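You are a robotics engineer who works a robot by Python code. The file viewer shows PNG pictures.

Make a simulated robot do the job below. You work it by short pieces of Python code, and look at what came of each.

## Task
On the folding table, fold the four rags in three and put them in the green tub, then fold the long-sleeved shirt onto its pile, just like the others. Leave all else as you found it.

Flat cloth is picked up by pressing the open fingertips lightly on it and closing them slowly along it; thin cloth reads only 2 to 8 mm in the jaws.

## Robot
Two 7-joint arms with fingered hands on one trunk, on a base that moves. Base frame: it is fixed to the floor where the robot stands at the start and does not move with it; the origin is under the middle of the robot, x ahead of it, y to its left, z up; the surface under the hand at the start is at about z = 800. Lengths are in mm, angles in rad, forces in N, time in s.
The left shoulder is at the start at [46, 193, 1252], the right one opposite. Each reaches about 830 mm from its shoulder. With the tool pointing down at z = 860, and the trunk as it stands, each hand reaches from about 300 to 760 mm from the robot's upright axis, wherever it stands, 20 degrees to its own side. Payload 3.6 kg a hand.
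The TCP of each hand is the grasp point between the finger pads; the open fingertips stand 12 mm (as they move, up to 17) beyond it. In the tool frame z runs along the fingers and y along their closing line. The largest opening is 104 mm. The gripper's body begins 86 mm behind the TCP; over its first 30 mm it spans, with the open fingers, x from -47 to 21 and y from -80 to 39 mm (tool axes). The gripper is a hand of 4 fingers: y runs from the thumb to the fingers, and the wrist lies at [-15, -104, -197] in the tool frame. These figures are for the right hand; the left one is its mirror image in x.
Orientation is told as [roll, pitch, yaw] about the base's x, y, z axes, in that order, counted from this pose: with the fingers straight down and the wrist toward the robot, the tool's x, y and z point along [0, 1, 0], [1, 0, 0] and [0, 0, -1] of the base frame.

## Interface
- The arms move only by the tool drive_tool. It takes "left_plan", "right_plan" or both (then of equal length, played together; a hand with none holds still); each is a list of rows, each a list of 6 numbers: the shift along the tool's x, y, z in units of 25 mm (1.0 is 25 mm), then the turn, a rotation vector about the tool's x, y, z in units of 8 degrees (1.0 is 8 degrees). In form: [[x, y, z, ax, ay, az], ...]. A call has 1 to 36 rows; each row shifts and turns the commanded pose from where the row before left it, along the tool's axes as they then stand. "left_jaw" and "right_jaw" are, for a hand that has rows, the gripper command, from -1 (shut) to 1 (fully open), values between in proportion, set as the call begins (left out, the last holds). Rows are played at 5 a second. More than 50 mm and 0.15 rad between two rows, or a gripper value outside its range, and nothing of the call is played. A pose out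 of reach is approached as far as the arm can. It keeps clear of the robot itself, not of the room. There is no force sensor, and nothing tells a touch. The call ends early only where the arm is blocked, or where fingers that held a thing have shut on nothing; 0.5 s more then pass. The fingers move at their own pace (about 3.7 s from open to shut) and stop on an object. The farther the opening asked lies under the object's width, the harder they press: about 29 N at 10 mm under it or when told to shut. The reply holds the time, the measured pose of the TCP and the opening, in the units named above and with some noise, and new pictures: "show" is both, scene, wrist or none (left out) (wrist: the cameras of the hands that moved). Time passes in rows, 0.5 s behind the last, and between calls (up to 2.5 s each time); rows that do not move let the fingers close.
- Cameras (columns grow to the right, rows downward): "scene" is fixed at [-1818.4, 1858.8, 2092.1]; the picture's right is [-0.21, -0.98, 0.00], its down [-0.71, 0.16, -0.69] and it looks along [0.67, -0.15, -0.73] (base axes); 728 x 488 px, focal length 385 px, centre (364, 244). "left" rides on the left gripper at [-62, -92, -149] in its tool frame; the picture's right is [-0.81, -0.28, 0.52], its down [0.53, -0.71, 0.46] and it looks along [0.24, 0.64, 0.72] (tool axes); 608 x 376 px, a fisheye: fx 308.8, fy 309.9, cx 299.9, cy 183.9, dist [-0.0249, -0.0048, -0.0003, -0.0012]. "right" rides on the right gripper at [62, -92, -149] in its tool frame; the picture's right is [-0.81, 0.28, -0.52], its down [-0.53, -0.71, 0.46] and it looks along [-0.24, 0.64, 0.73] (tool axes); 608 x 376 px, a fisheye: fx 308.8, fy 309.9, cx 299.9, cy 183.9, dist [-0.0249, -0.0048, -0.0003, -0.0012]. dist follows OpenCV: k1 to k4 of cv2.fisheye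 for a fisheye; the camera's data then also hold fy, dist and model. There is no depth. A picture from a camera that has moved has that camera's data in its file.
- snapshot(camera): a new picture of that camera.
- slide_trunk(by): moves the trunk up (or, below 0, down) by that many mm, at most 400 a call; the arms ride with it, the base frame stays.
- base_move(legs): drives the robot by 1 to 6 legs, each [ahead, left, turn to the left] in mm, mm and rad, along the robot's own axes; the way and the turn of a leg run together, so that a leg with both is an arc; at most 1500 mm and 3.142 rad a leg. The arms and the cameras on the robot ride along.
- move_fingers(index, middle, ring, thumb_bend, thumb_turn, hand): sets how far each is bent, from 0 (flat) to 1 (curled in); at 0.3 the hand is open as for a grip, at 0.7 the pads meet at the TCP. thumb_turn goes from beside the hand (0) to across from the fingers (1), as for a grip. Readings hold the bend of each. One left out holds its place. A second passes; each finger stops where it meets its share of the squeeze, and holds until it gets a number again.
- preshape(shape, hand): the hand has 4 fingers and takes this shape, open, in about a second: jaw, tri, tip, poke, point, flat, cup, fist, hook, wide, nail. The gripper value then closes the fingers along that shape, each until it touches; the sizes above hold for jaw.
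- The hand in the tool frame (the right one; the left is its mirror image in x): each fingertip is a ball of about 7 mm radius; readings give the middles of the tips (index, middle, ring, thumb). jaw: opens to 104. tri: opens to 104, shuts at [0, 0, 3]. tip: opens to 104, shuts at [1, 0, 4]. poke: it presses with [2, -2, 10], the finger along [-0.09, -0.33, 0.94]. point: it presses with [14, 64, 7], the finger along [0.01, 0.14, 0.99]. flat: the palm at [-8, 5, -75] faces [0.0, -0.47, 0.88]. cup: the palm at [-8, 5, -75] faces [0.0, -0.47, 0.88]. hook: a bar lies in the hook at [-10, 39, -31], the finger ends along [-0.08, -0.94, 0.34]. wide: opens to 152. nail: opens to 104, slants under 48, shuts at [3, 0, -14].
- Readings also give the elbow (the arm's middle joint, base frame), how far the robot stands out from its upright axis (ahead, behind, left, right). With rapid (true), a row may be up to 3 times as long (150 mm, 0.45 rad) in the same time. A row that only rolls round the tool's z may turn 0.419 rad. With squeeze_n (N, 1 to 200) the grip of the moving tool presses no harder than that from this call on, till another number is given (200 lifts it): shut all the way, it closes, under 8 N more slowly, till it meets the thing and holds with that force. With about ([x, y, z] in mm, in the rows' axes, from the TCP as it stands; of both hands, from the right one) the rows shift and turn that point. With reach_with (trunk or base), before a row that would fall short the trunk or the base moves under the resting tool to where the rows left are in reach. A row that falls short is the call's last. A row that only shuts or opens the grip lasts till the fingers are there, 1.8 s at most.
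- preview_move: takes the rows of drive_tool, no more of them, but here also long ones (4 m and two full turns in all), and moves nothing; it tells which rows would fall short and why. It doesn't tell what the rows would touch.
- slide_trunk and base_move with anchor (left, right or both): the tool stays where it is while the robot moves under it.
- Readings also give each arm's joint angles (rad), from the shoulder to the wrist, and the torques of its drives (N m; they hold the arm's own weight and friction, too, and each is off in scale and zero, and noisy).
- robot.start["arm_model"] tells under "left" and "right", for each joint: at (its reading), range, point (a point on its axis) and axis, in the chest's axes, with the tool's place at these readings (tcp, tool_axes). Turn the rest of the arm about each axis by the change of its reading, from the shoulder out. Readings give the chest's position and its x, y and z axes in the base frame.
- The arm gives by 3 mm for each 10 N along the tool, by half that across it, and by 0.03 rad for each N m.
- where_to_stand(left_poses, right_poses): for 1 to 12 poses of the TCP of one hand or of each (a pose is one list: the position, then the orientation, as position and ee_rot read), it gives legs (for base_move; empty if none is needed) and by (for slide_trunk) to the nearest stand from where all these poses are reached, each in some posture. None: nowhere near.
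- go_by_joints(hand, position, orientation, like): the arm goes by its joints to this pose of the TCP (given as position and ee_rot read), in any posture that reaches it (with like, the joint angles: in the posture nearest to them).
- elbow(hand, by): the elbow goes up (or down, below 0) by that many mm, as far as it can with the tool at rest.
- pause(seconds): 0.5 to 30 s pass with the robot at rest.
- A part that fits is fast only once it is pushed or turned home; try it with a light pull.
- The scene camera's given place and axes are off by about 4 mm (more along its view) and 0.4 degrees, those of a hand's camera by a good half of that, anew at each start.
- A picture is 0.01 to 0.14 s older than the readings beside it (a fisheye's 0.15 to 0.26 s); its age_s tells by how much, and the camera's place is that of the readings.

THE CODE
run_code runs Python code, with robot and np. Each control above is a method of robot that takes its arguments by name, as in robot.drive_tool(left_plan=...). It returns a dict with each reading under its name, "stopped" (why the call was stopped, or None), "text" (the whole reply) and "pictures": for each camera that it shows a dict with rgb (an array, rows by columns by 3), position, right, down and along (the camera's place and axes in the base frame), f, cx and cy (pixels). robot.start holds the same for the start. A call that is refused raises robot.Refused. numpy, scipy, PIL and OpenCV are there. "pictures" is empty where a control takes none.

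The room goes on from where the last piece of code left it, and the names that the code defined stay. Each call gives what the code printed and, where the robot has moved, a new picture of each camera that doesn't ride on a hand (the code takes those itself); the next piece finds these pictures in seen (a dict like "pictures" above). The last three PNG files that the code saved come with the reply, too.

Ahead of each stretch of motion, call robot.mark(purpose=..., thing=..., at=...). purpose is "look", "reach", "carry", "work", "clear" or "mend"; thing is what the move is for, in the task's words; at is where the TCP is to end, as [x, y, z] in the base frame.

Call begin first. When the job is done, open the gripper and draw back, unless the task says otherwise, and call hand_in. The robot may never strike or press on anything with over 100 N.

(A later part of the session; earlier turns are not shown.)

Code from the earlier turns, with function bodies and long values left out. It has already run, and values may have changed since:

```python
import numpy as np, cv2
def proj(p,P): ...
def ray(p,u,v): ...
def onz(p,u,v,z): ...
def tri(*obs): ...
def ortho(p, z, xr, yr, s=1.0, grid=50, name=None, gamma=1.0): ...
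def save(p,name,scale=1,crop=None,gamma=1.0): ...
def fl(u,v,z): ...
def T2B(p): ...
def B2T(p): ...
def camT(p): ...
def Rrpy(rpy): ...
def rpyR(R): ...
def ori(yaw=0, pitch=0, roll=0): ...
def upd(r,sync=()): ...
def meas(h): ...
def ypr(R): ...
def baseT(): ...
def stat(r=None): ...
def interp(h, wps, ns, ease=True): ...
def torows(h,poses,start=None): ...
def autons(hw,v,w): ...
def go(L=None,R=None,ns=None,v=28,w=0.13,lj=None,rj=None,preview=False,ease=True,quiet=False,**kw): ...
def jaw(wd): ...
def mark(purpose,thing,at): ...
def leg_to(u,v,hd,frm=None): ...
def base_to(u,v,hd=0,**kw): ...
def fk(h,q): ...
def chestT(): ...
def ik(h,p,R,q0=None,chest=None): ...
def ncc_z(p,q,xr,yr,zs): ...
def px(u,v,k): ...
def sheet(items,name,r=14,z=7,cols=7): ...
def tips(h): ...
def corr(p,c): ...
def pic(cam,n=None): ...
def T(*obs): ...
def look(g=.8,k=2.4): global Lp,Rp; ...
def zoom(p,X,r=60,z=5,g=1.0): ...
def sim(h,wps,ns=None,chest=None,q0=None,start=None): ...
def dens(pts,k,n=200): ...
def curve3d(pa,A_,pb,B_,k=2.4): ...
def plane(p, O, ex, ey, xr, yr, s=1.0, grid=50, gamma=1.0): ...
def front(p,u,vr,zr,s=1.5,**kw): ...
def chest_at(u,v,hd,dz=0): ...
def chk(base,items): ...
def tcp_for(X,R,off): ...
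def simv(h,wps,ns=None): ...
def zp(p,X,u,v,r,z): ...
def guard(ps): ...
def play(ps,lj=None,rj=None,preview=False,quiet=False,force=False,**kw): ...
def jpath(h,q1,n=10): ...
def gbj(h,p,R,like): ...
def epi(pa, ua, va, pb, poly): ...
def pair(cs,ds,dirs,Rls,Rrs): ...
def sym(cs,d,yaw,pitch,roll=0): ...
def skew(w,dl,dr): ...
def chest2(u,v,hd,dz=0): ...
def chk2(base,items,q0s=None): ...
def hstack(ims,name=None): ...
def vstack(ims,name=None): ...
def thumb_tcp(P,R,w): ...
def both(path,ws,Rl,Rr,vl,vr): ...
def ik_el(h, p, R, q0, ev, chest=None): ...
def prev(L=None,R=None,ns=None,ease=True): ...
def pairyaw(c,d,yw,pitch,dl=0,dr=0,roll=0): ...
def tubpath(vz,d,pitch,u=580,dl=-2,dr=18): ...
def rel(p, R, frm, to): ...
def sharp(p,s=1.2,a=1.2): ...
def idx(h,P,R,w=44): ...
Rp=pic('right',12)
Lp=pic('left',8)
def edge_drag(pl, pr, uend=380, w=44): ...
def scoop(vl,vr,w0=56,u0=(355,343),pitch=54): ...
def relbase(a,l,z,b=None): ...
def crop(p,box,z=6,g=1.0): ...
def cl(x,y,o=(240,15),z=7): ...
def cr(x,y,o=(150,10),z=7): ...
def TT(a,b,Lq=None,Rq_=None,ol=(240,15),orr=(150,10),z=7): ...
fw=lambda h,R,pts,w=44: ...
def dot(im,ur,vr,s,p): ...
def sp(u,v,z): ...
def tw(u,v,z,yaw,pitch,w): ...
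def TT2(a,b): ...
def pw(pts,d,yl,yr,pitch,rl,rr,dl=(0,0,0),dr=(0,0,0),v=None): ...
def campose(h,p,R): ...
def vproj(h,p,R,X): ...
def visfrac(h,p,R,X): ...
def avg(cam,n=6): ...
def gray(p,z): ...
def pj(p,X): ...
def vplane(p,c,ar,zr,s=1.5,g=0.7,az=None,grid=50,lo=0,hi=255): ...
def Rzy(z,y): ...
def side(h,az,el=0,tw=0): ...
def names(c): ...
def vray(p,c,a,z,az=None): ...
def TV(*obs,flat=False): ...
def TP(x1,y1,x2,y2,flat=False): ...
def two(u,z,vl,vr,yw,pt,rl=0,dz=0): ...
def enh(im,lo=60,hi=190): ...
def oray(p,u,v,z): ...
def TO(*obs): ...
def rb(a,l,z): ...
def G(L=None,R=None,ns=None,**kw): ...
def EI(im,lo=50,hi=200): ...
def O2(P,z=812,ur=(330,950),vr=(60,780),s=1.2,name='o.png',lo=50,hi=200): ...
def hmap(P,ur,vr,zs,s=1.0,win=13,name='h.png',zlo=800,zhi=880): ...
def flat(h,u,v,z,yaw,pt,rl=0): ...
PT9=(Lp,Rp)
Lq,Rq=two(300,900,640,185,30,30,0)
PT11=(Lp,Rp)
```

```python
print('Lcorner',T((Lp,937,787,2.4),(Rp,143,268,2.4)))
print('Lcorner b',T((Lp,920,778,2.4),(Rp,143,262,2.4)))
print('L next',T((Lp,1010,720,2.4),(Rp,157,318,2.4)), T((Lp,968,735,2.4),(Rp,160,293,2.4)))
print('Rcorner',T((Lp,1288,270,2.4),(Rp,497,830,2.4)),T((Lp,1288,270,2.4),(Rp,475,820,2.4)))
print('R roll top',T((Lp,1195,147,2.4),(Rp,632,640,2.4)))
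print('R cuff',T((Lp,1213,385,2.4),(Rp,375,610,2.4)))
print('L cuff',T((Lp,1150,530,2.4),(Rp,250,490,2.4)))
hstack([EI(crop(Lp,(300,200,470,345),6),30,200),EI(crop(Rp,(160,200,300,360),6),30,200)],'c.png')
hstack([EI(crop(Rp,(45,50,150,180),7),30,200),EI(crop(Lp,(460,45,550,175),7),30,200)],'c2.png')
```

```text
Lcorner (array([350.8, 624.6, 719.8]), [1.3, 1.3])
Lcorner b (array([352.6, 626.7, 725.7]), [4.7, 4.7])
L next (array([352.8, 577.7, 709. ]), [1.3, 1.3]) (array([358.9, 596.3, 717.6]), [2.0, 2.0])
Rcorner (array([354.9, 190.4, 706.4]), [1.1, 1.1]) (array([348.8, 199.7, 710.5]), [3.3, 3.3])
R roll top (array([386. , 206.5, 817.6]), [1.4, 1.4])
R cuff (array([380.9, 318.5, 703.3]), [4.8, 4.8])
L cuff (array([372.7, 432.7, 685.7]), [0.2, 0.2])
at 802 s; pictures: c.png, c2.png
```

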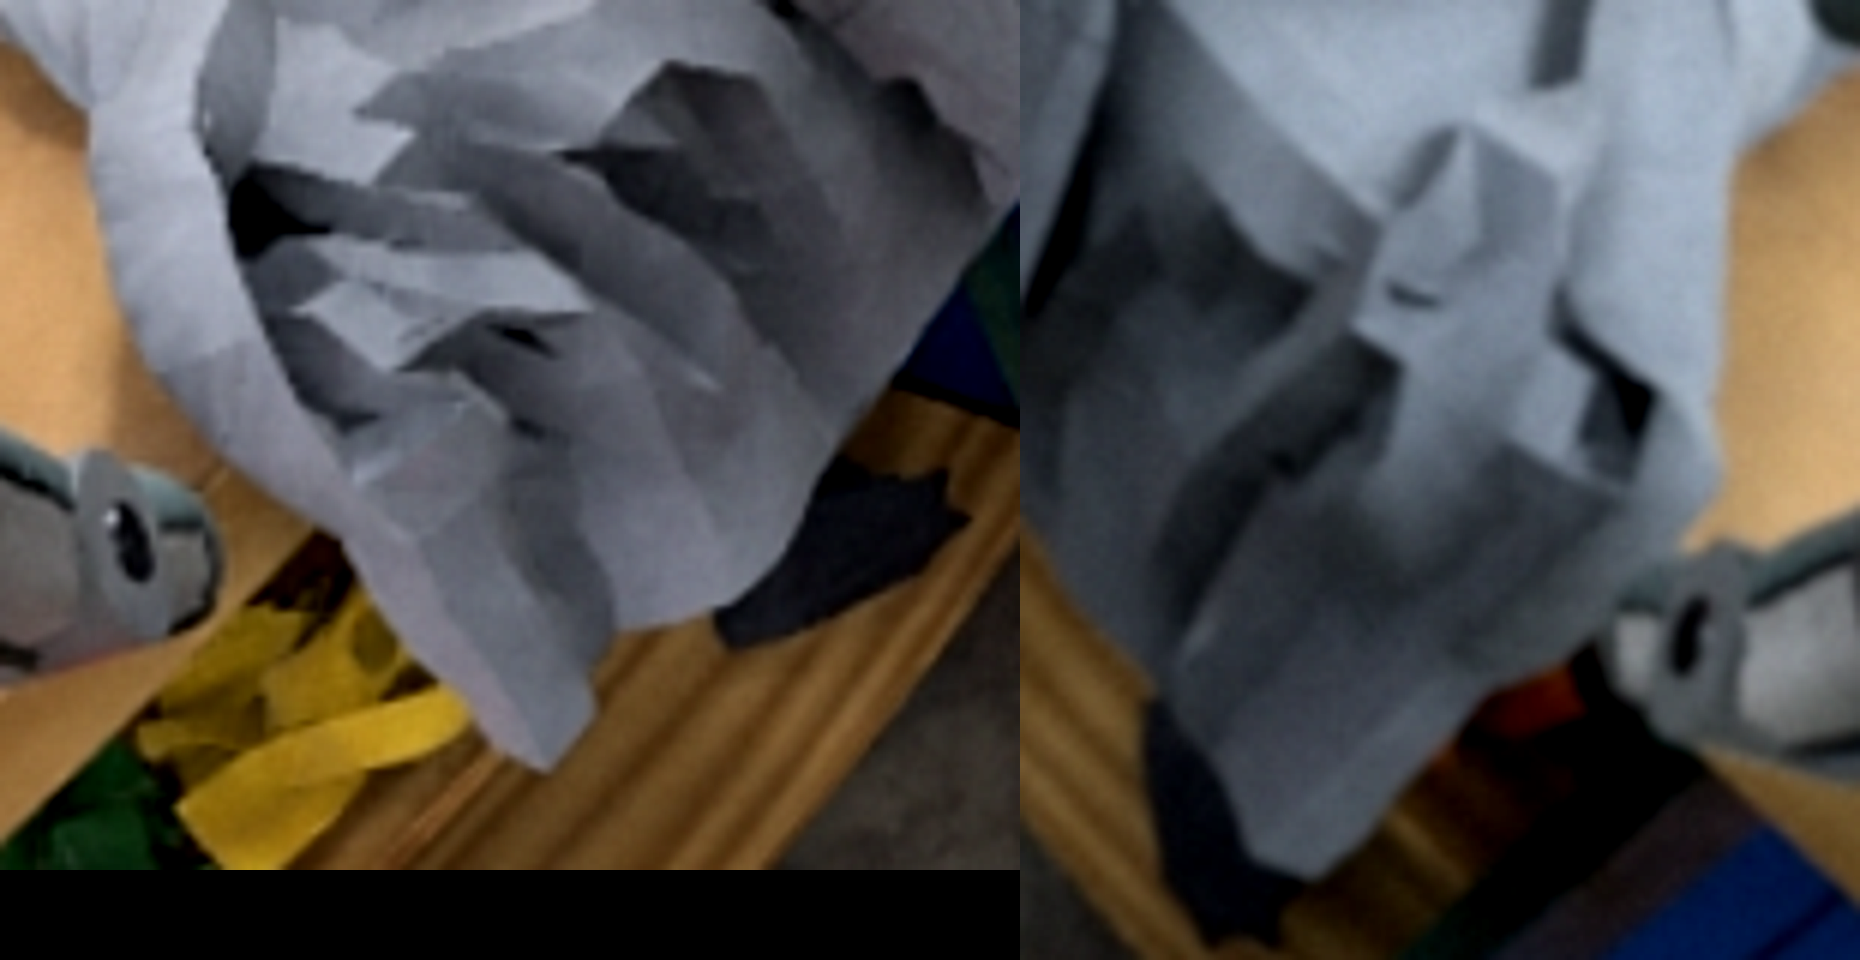

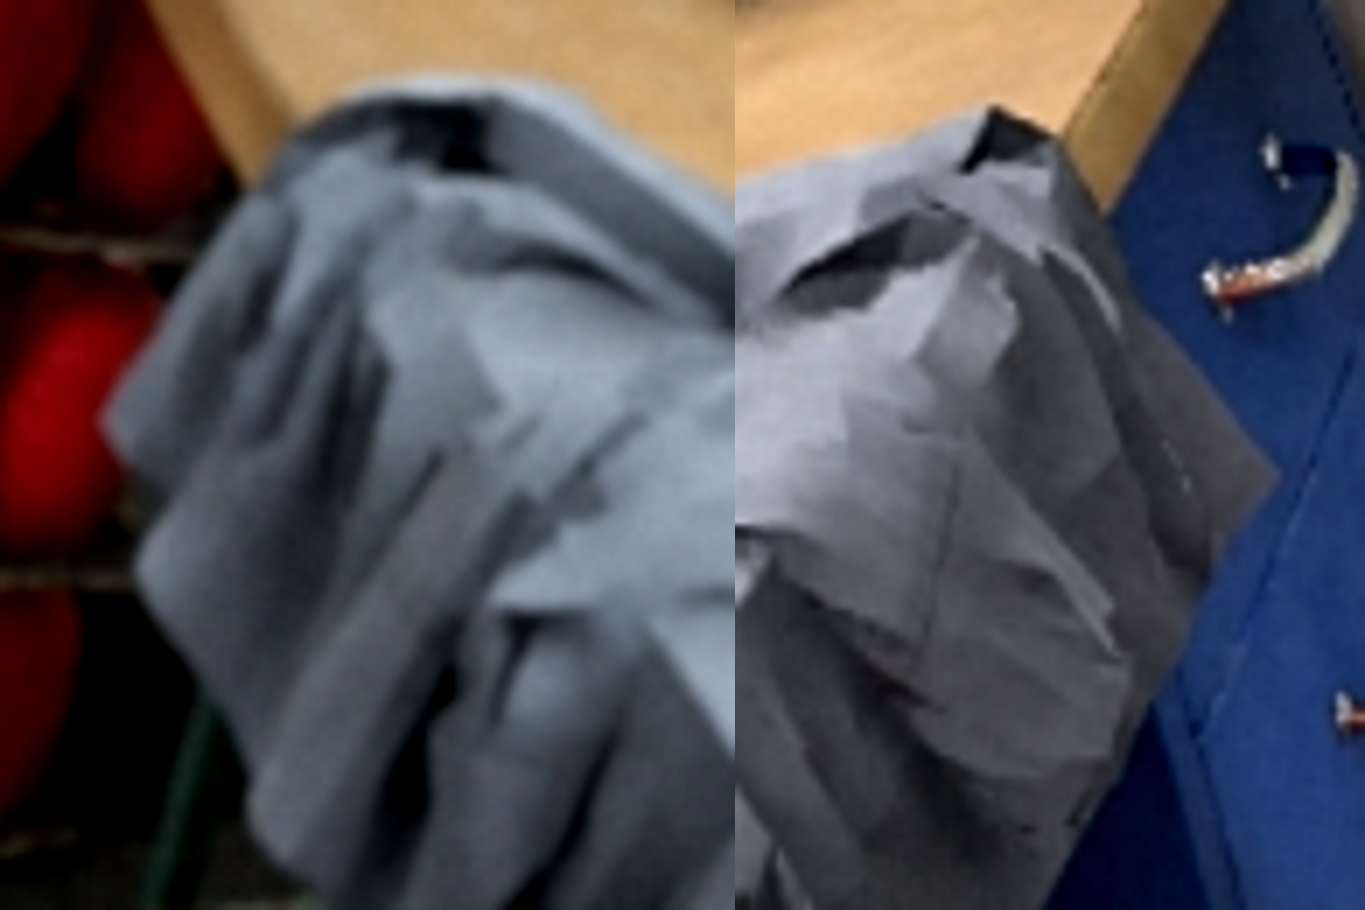

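```python
Rl=side('left',-50,15); Rr=side('right',50,15)
print(Rl.round(2)); print(Rr.round(2))
Lw=[((295,680,790),side('left',-42,25)),((318,655,742),Rl),((356,611,738),Rl)]
Rw=[((295,140,785),side('right',42,25)),((318,163,732),Rr),((355,207,728),Rr)]
sim('left',Lw,[9,4,3]); sim('right',Rw,[9,4,3])
ex=[(315,195,765,48),(280,150,795,44),(275,80,795,38),(305,66,755,36),(345,66,715,36)]
Lx=[((u,410+d,z),side('left',-a,15)) for u,d,z,a in ex]; Rx=[((u,410-d,z),side('right',a,15)) for u,d,z,a in ex]
sim('left',Lw+Lx,[9,4,3,3,3,3,3,3]); sim('right',Rw+Rx,[9,4,3,3,3,3,3,3])
from scipy.spatial.transform import Rotation as RR
for h,w in (('left',Lw),('right',Rw)):
    print(np.degrees(RR.from_matrix(w[0][1].T@(ori(-30,30,0) if h=='left' else ori(30,30,0))).magnitude()))
```

```text
[[-0.17  0.77  0.62]
 [ 0.2   0.64 -0.74]
 [-0.97  0.   -0.26]]
[[ 0.17  0.77  0.62]
 [ 0.2  -0.64  0.74]
 [ 0.97  0.   -0.26]]
left maxerr 0.1 q [ 0.24  0.03  0.29  1.15 -1.07  0.57  2.35] elbow [-75. 619. 939.] v range 619.0 902.0 zmin 939.0 wrist [204. 682. 763.]
right maxerr 0.0 q [ 0.38  0.53 -0.69  1.07  0.82  0.53  1.23] elbow [-43.  76. 975.] v range -36.0 89.0 zmin 975.0 wrist [203. 136. 753.]
left maxerr 0.1 q [ 0.24 -0.38  0.34  1.05 -0.57  0.5   1.53] elbow [-77. 496. 958.] v range 486.0 902.0 zmin 939.0 wrist [180. 508. 740.]
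right maxerr 0.0 q [ 0.24 -0.01 -0.36  1.05  0.81  0.55  0.72] elbow [-78. 231. 939.] v range -36.0 236.0 zmin 939.0 wrist [180. 312. 740.]
87.788589408752
87.788589408752
at 802 s; pictures: none, as the robot has not moved
```

```python
print(prev(L=Lw+Lx,R=Rw+Rx,ns=[13,4,3,3,3,3,3,3]))
print(robot.start['arm_model']['left'] if False else [ (j['range']) for j in robot.start['arm_model']['left']['joints']] if 'joints' in robot.start['arm_model']['left'] else robot.start['arm_model']['left'].keys())
```

```text
every row is in reach
left fingertips at the last pose, as now bent (base frame): [[266.0, 566.0, 719.0], [262.0, 567.0, 702.0], [255.0, 572.0, 687.0], [233.0, 499.0, 713.0]]
right fingertips at the last pose, as now bent (base frame): [[302.0, 384.0, 719.0], [299.0, 381.0, 703.0], [295.0, 374.0, 689.0], [246.0, 432.0, 714.0]]
dict_keys(['at', 'range', 'point', 'axis', 'slides', 'tcp', 'tool_axes'])
at 802 s; pictures: scene
```

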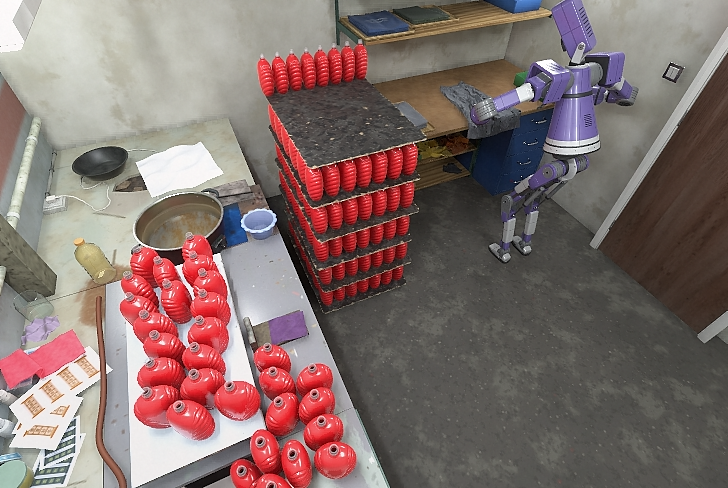

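```python
G(L=Lw[:2],R=Rw[:2],ns=[13,4],lj=jaw(50),rj=jaw(50))
look()
PT12=(Lp,Rp)
print(tips('left').round(0)); print(tips('right').round(0))
```

```text
left [318.1 654.5 741.5] ypr [ 40.2  -0.  -75.1] err [ 0.1 -0.5 -0.5] w 48.6 elbow [-108.  653.  945.] q [ 0.13  0.14  0.26  1.21 -0.92  0.59  2.34]
right [318.3 163.5 732.2] ypr [-40.1  -0.3  75. ] err [0.3 0.5 0.2] w 49.7 elbow [-63.  40. 995.] q [ 0.3   0.67 -0.74  1.14  0.9   0.61  1.27]
t 805.8 base [-1.20970e+02  4.10619e+02 -9.00000e-03] chest [ -94.  410. 1259.]
[[346. 671. 746.]
 [343. 675. 730.]
 [338. 682. 714.]
 [295. 631. 741.]]
[[346. 147. 737.]
 [344. 144. 721.]
 [339. 138. 706.]
 [295. 187. 731.]]
at 806 s; pictures: scene, l.png, r.png
```

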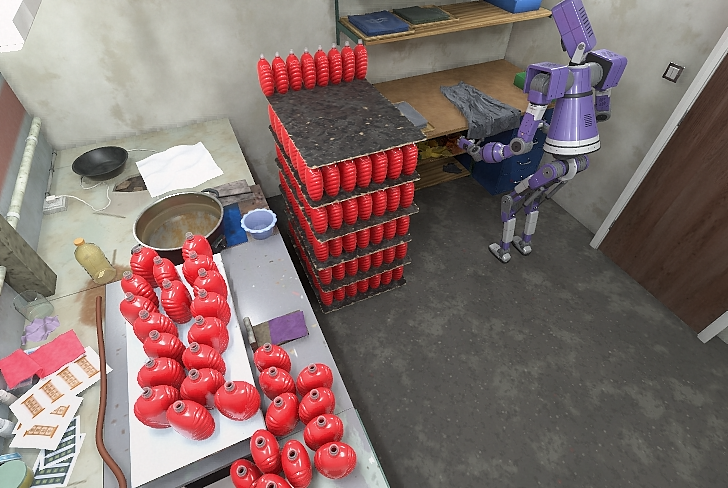

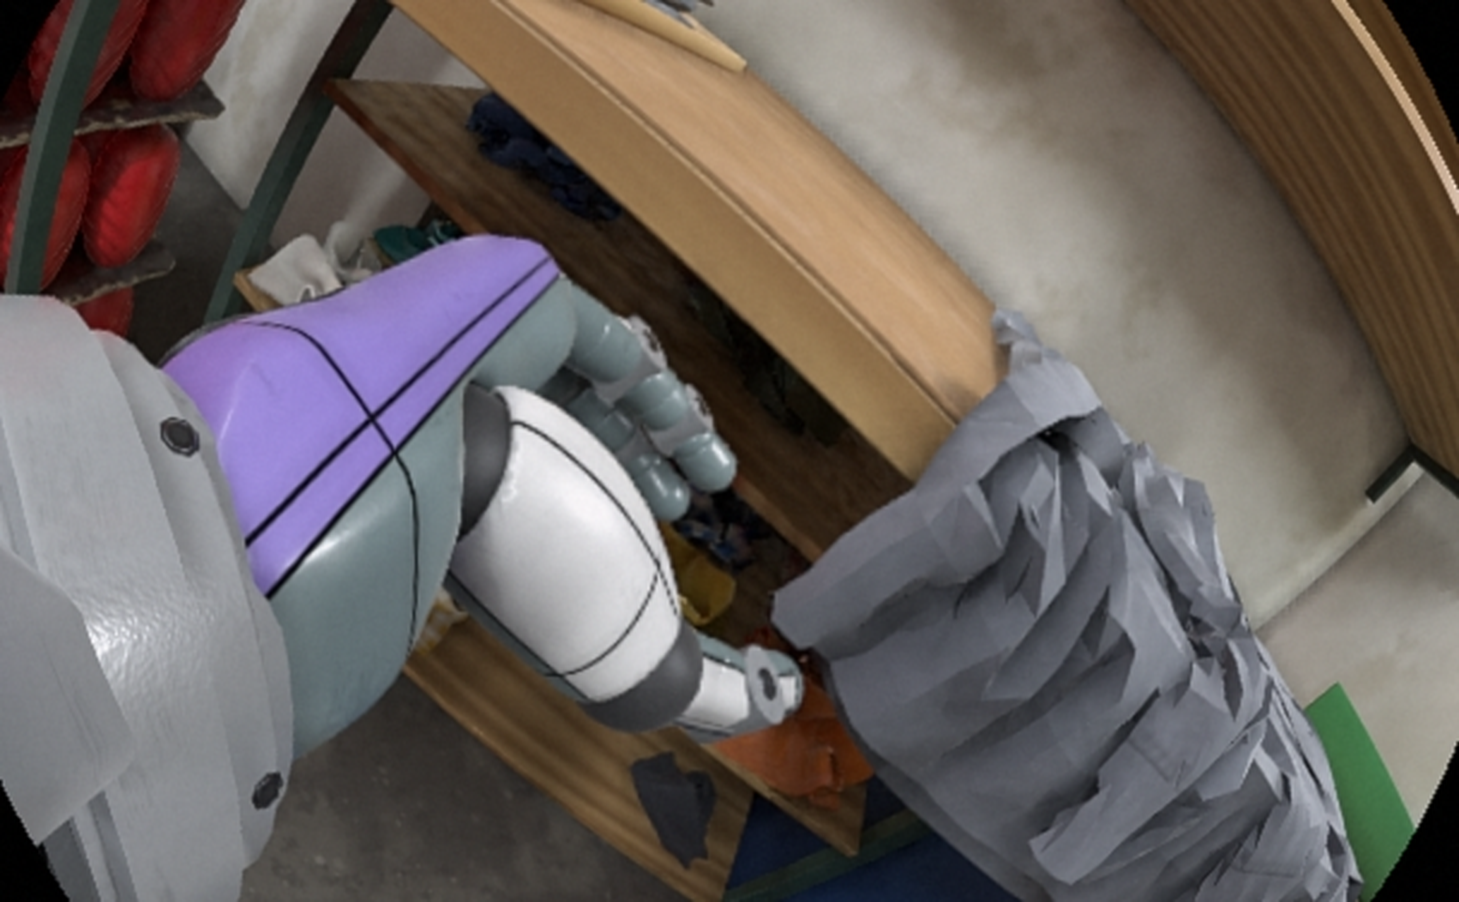

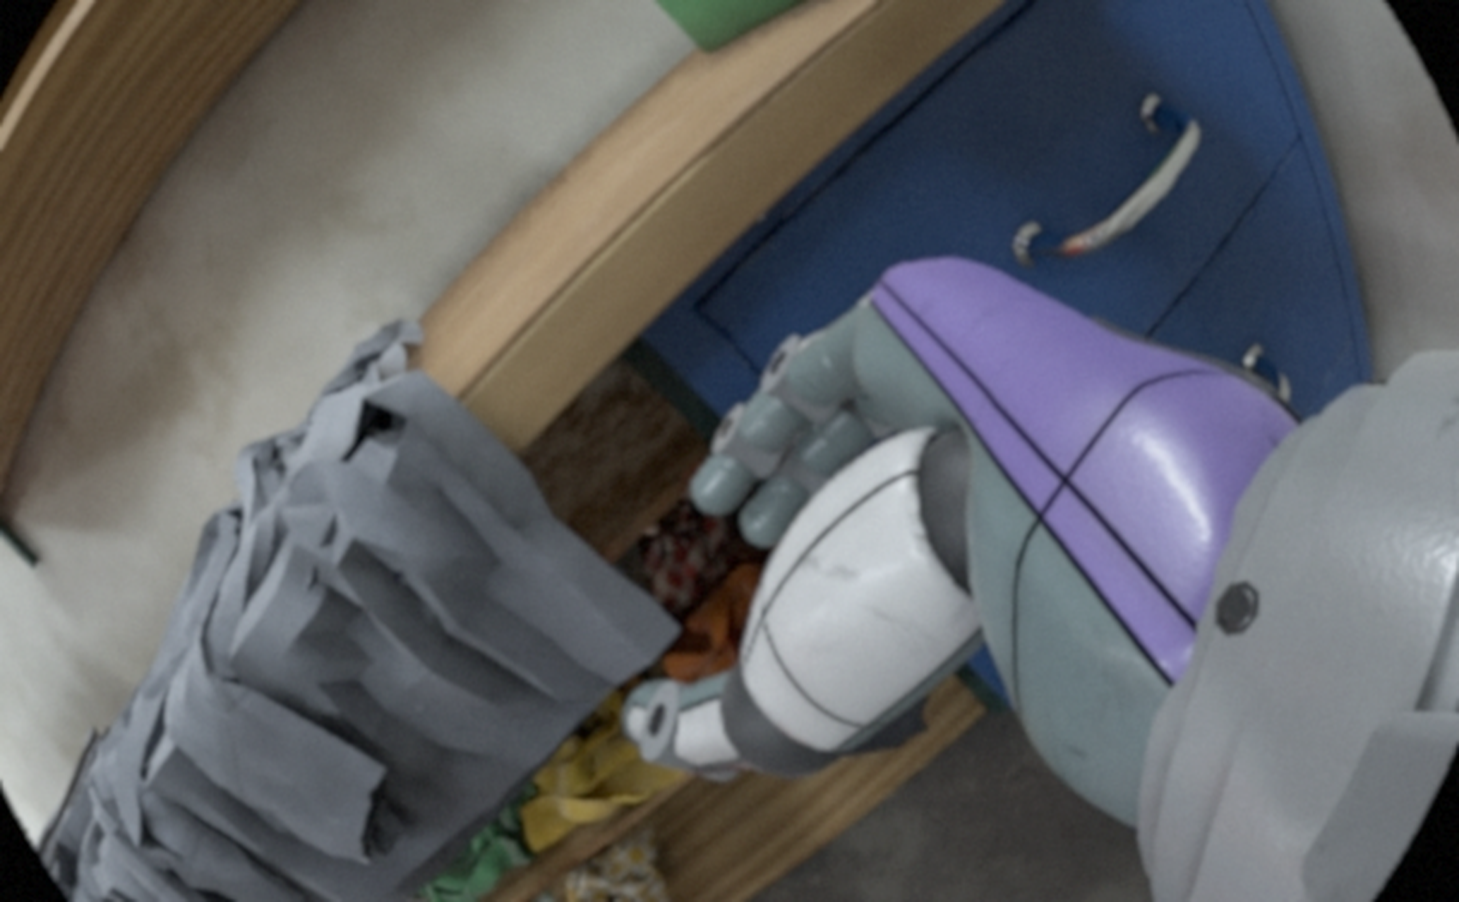

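```python
print('L',T((Lp,773,623,2.4),(PT11[0],937,787,2.4),(PT11[1],143,268,2.4)))
print('L2',T((Lp,775,597,2.4),(PT11[0],920,778,2.4)))
print('L3',T((Lp,800,648,2.4),(PT11[0],958,762,2.4)))
print('R',T((Rp,680,628,2.4),(PT11[1],497,830,2.4),(PT11[0],1288,270,2.4)))
print('R2',T((Rp,553,517,2.4),(PT11[1],570,758,2.4)))
print('R3',T((Rp,618,685,2.4),(PT11[1],470,812,2.4)))
```

```text
L (array([350.4, 623.9, 720.3]), [0.6, 1.5, 1.3])
L2 (array([364.4, 625.3, 719.4]), [0.2, 0.2])
L3 (array([355.5, 609.1, 716.9]), [0.1, 0.1])
R (array([355.5, 189.4, 705.2]), [1.1, 1.3, 1.6])
R2 (array([376.4, 192. , 752.8]), [0.5, 0.5])
R3 (array([336.1, 204.5, 719.5]), [3.3, 3.3])
at 806 s; pictures: none, as the robot has not moved
```

```python
G(L=[((361,612,737),Rl)],R=[((360,203,726),Rr)],ns=[4],quiet=True)
G(L=[((360,612,737),Rl)],R=[((359,203,726),Rr)],ns=[9],lj=-1,rj=-1,squeeze_n=20,ease=False)
look()
```

```text
left [360.7 612.  736.5] ypr [ 40.2  -0.  -75. ] err [ 0.7  0.  -0.5] w 0.0 elbow [-73. 632. 941.] q [ 0.25  0.08  0.21  1.12 -0.93  0.52  2.28]
right [359.2 202.8 726.4] ypr [-40.1  -0.3  74.9] err [ 0.2 -0.2  0.4] w 0.0 elbow [-34.  73. 978.] q [ 0.41  0.55 -0.75  1.05  0.88  0.55  1.23]
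t 811.4 base [-1.20970e+02  4.10619e+02 -9.00000e-03] chest [ -94.  410. 1259.]
at 812 s; pictures: scene, l.png, r.png
```

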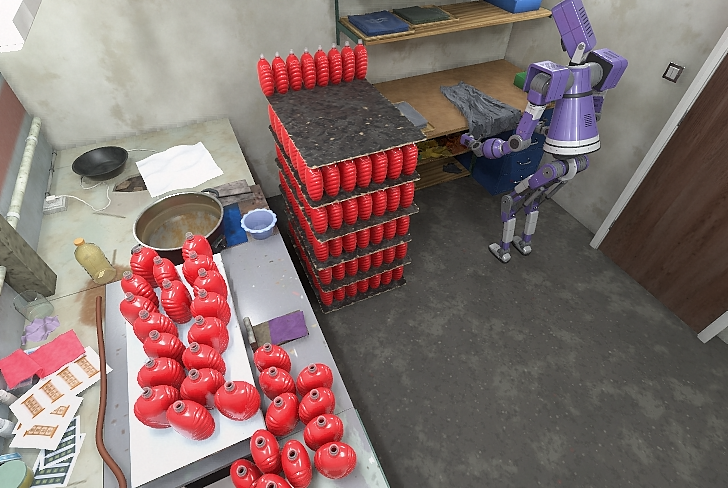

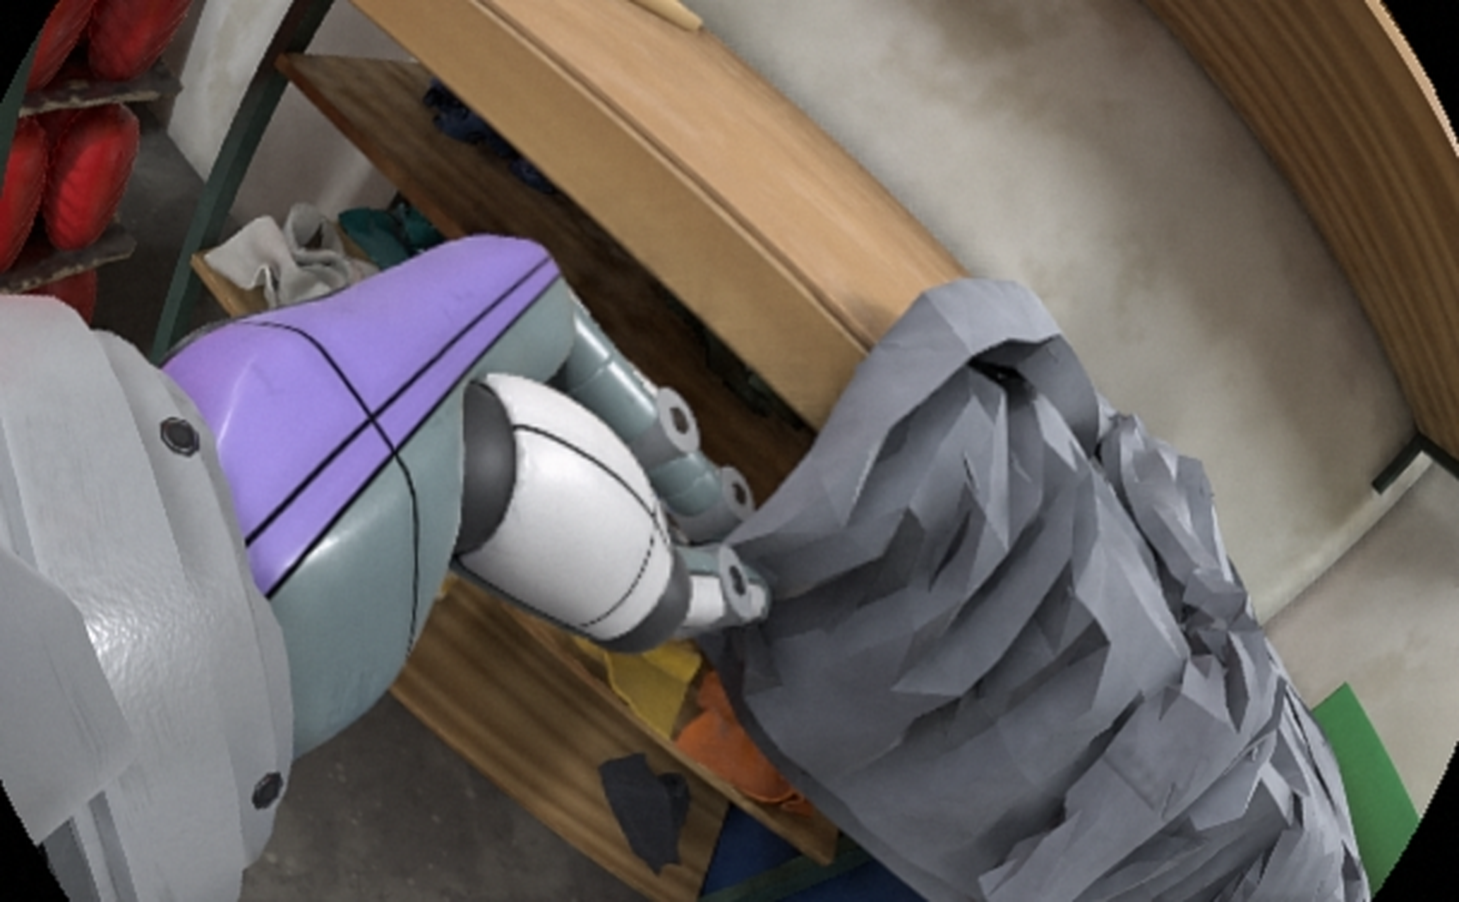

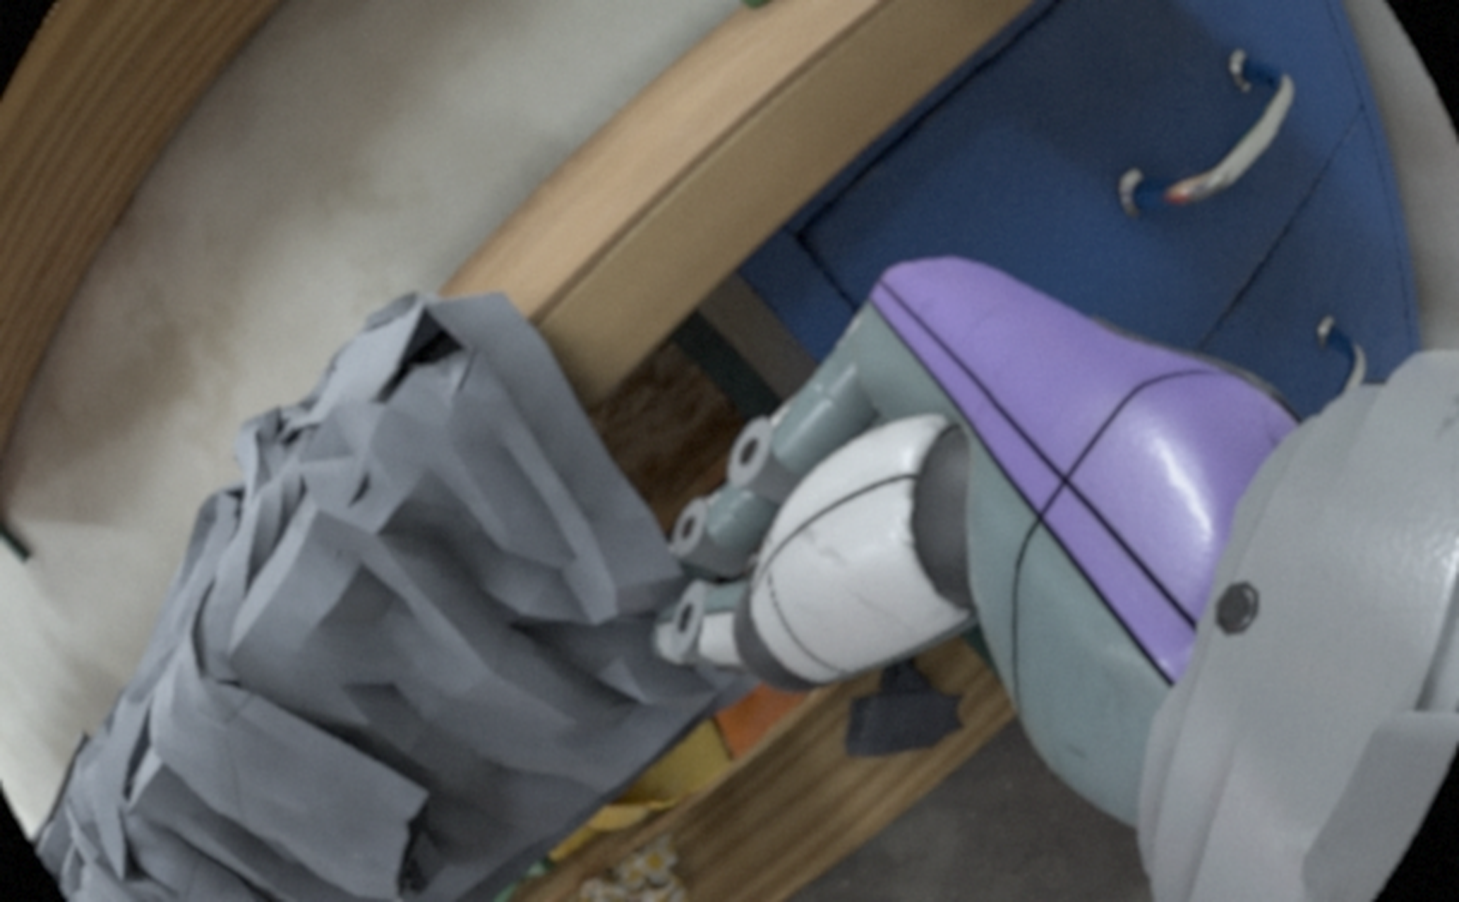

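```python
mark('work','long-sleeved shirt (fold hem corners in)',(345,476,715))
ex=[(322,198,762,48),(290,160,808,44),(272,85,820,38)]
Lx=[((u,410+d,z),side('left',-a,15)) for u,d,z,a in ex]; Rx=[((u-5,410-d,z),side('right',a,15)) for u,d,z,a in ex]
G(L=Lx,R=Rx,ns=[3,4,4])
look()
O2((Lp,Rp),812,(330,720),(150,680),1.7,lo=30,hi=200)
```

```text
left [271.9 495.2 819.7] ypr [ 51.7  -0.2 -75. ] err [-0.1  0.2 -0.3] w 0.0 elbow [-180.  664.  965.] q [-0.1   0.24 -0.45  1.78  1.5   0.49  0.04]
right [268.  325.3 820.3] ypr [-52.1  -0.2  74.9] err [1.  0.3 0.3] w 0.0 elbow [-188.  163.  965.] q [-0.12  0.22 -0.44  1.79  1.48  0.48  0.05]
t 816.5 base [-1.20970e+02  4.10619e+02 -9.00000e-03] chest [ -94.  410. 1260.]
at 817 s; pictures: scene, l.png, r.png, o.png
```

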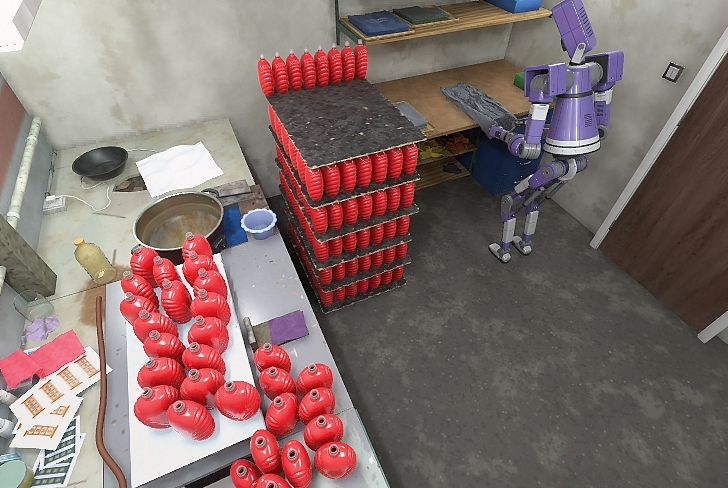

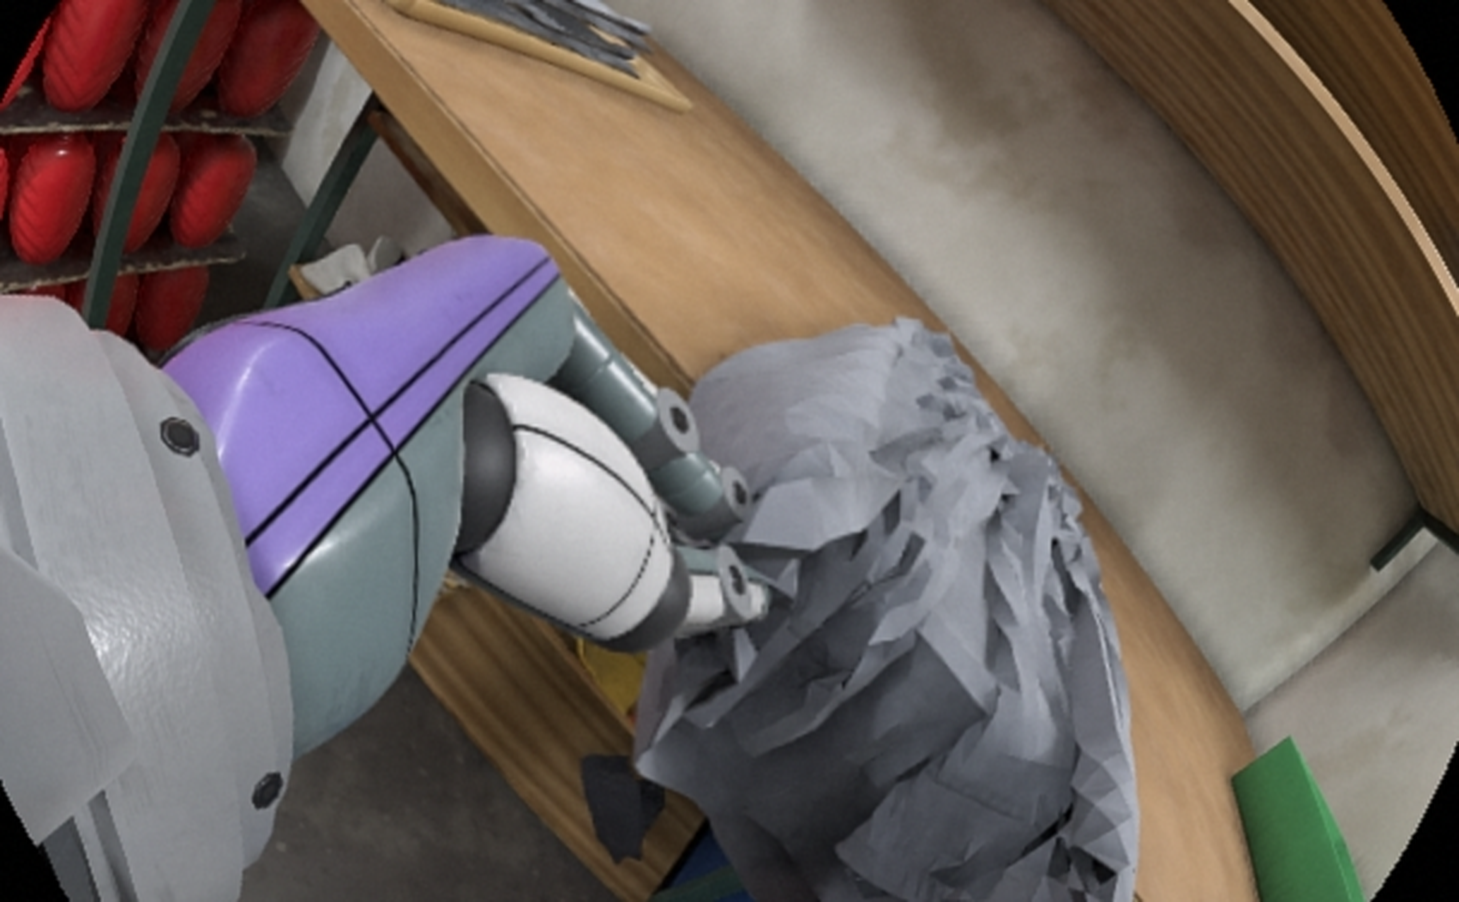

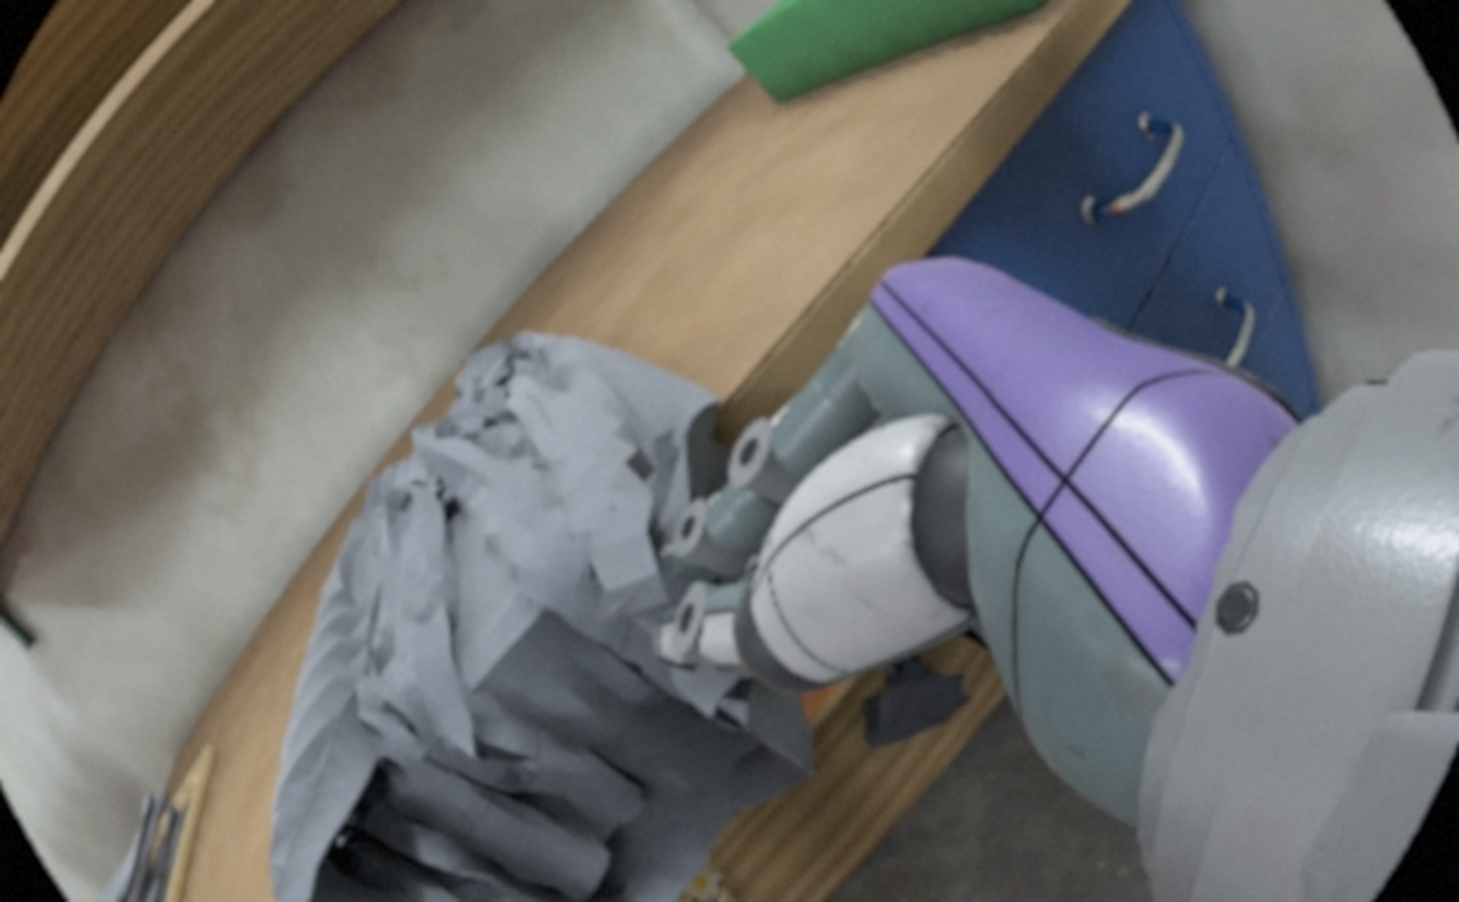

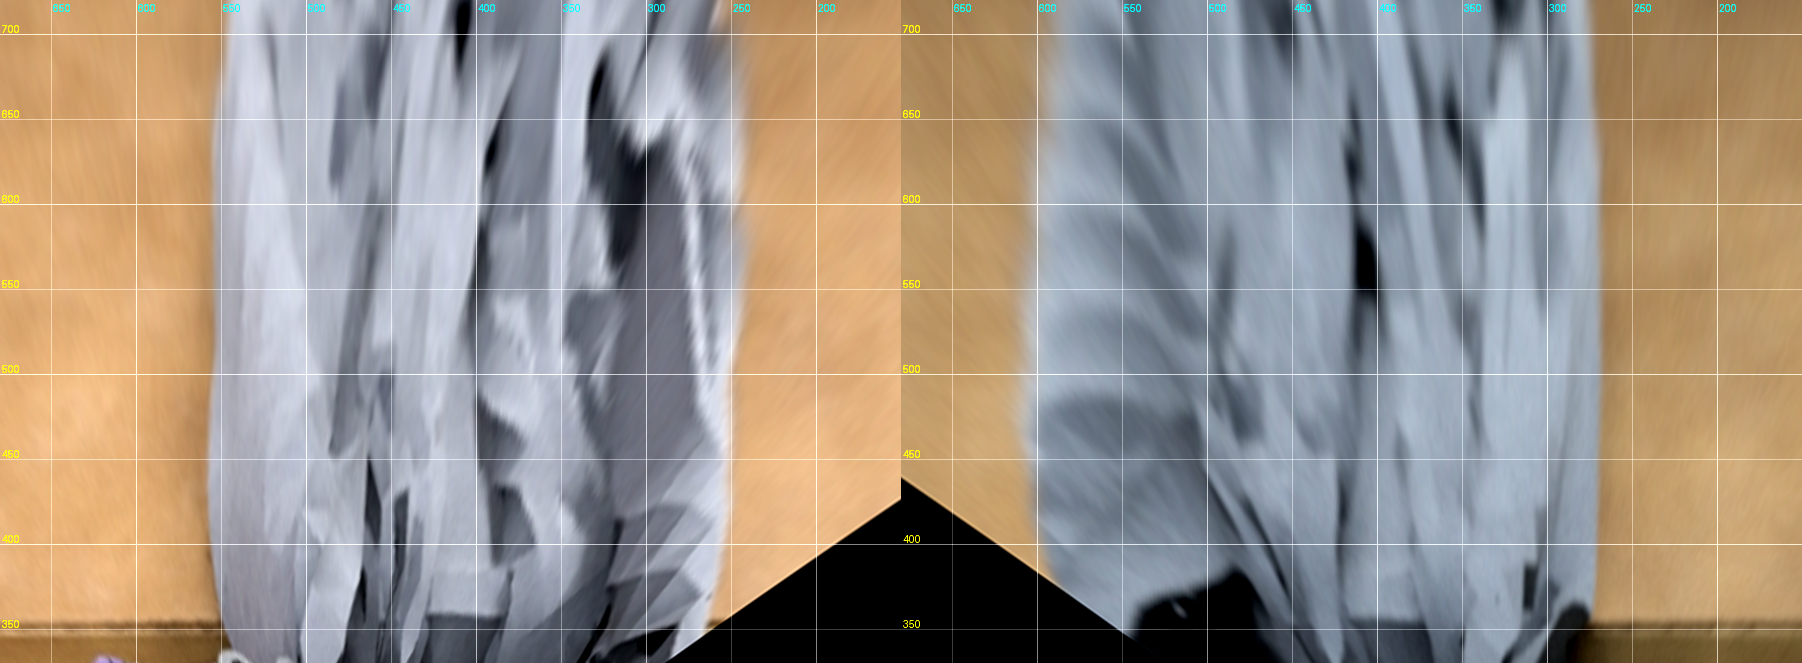

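```python
ex=[(278,70,795,37),(310,68,755,36),(343,68,724,36)]
Lx=[((u,412+d,z),side('left',-a,15)) for u,d,z,a in ex]; Rx=[((u,412-d,z-4),side('right',a,15)) for u,d,z,a in ex]
G(L=Lx,R=Rx,ns=[3,3,3])
look()
```

```text
left [342.7 479.9 724.2] ypr [ 53.9  -0.  -75.1] err [-0.3 -0.1  0.2] w 0.0 elbow [-68. 631. 941.] q [ 0.28  0.14 -0.62  1.12  1.23  0.66  0.52]
right [342.8 344.2 720.7] ypr [-53.9  -0.1  74.8] err [-0.2  0.2  0.7] w 0.0 elbow [-63. 191. 941.] q [ 0.3   0.14 -0.65  1.1   1.26  0.68  0.52]
t 819.2 base [-1.20970e+02  4.10619e+02 -9.00000e-03] chest [ -94.  410. 1259.]
at 819 s; pictures: scene, l.png, r.png
```

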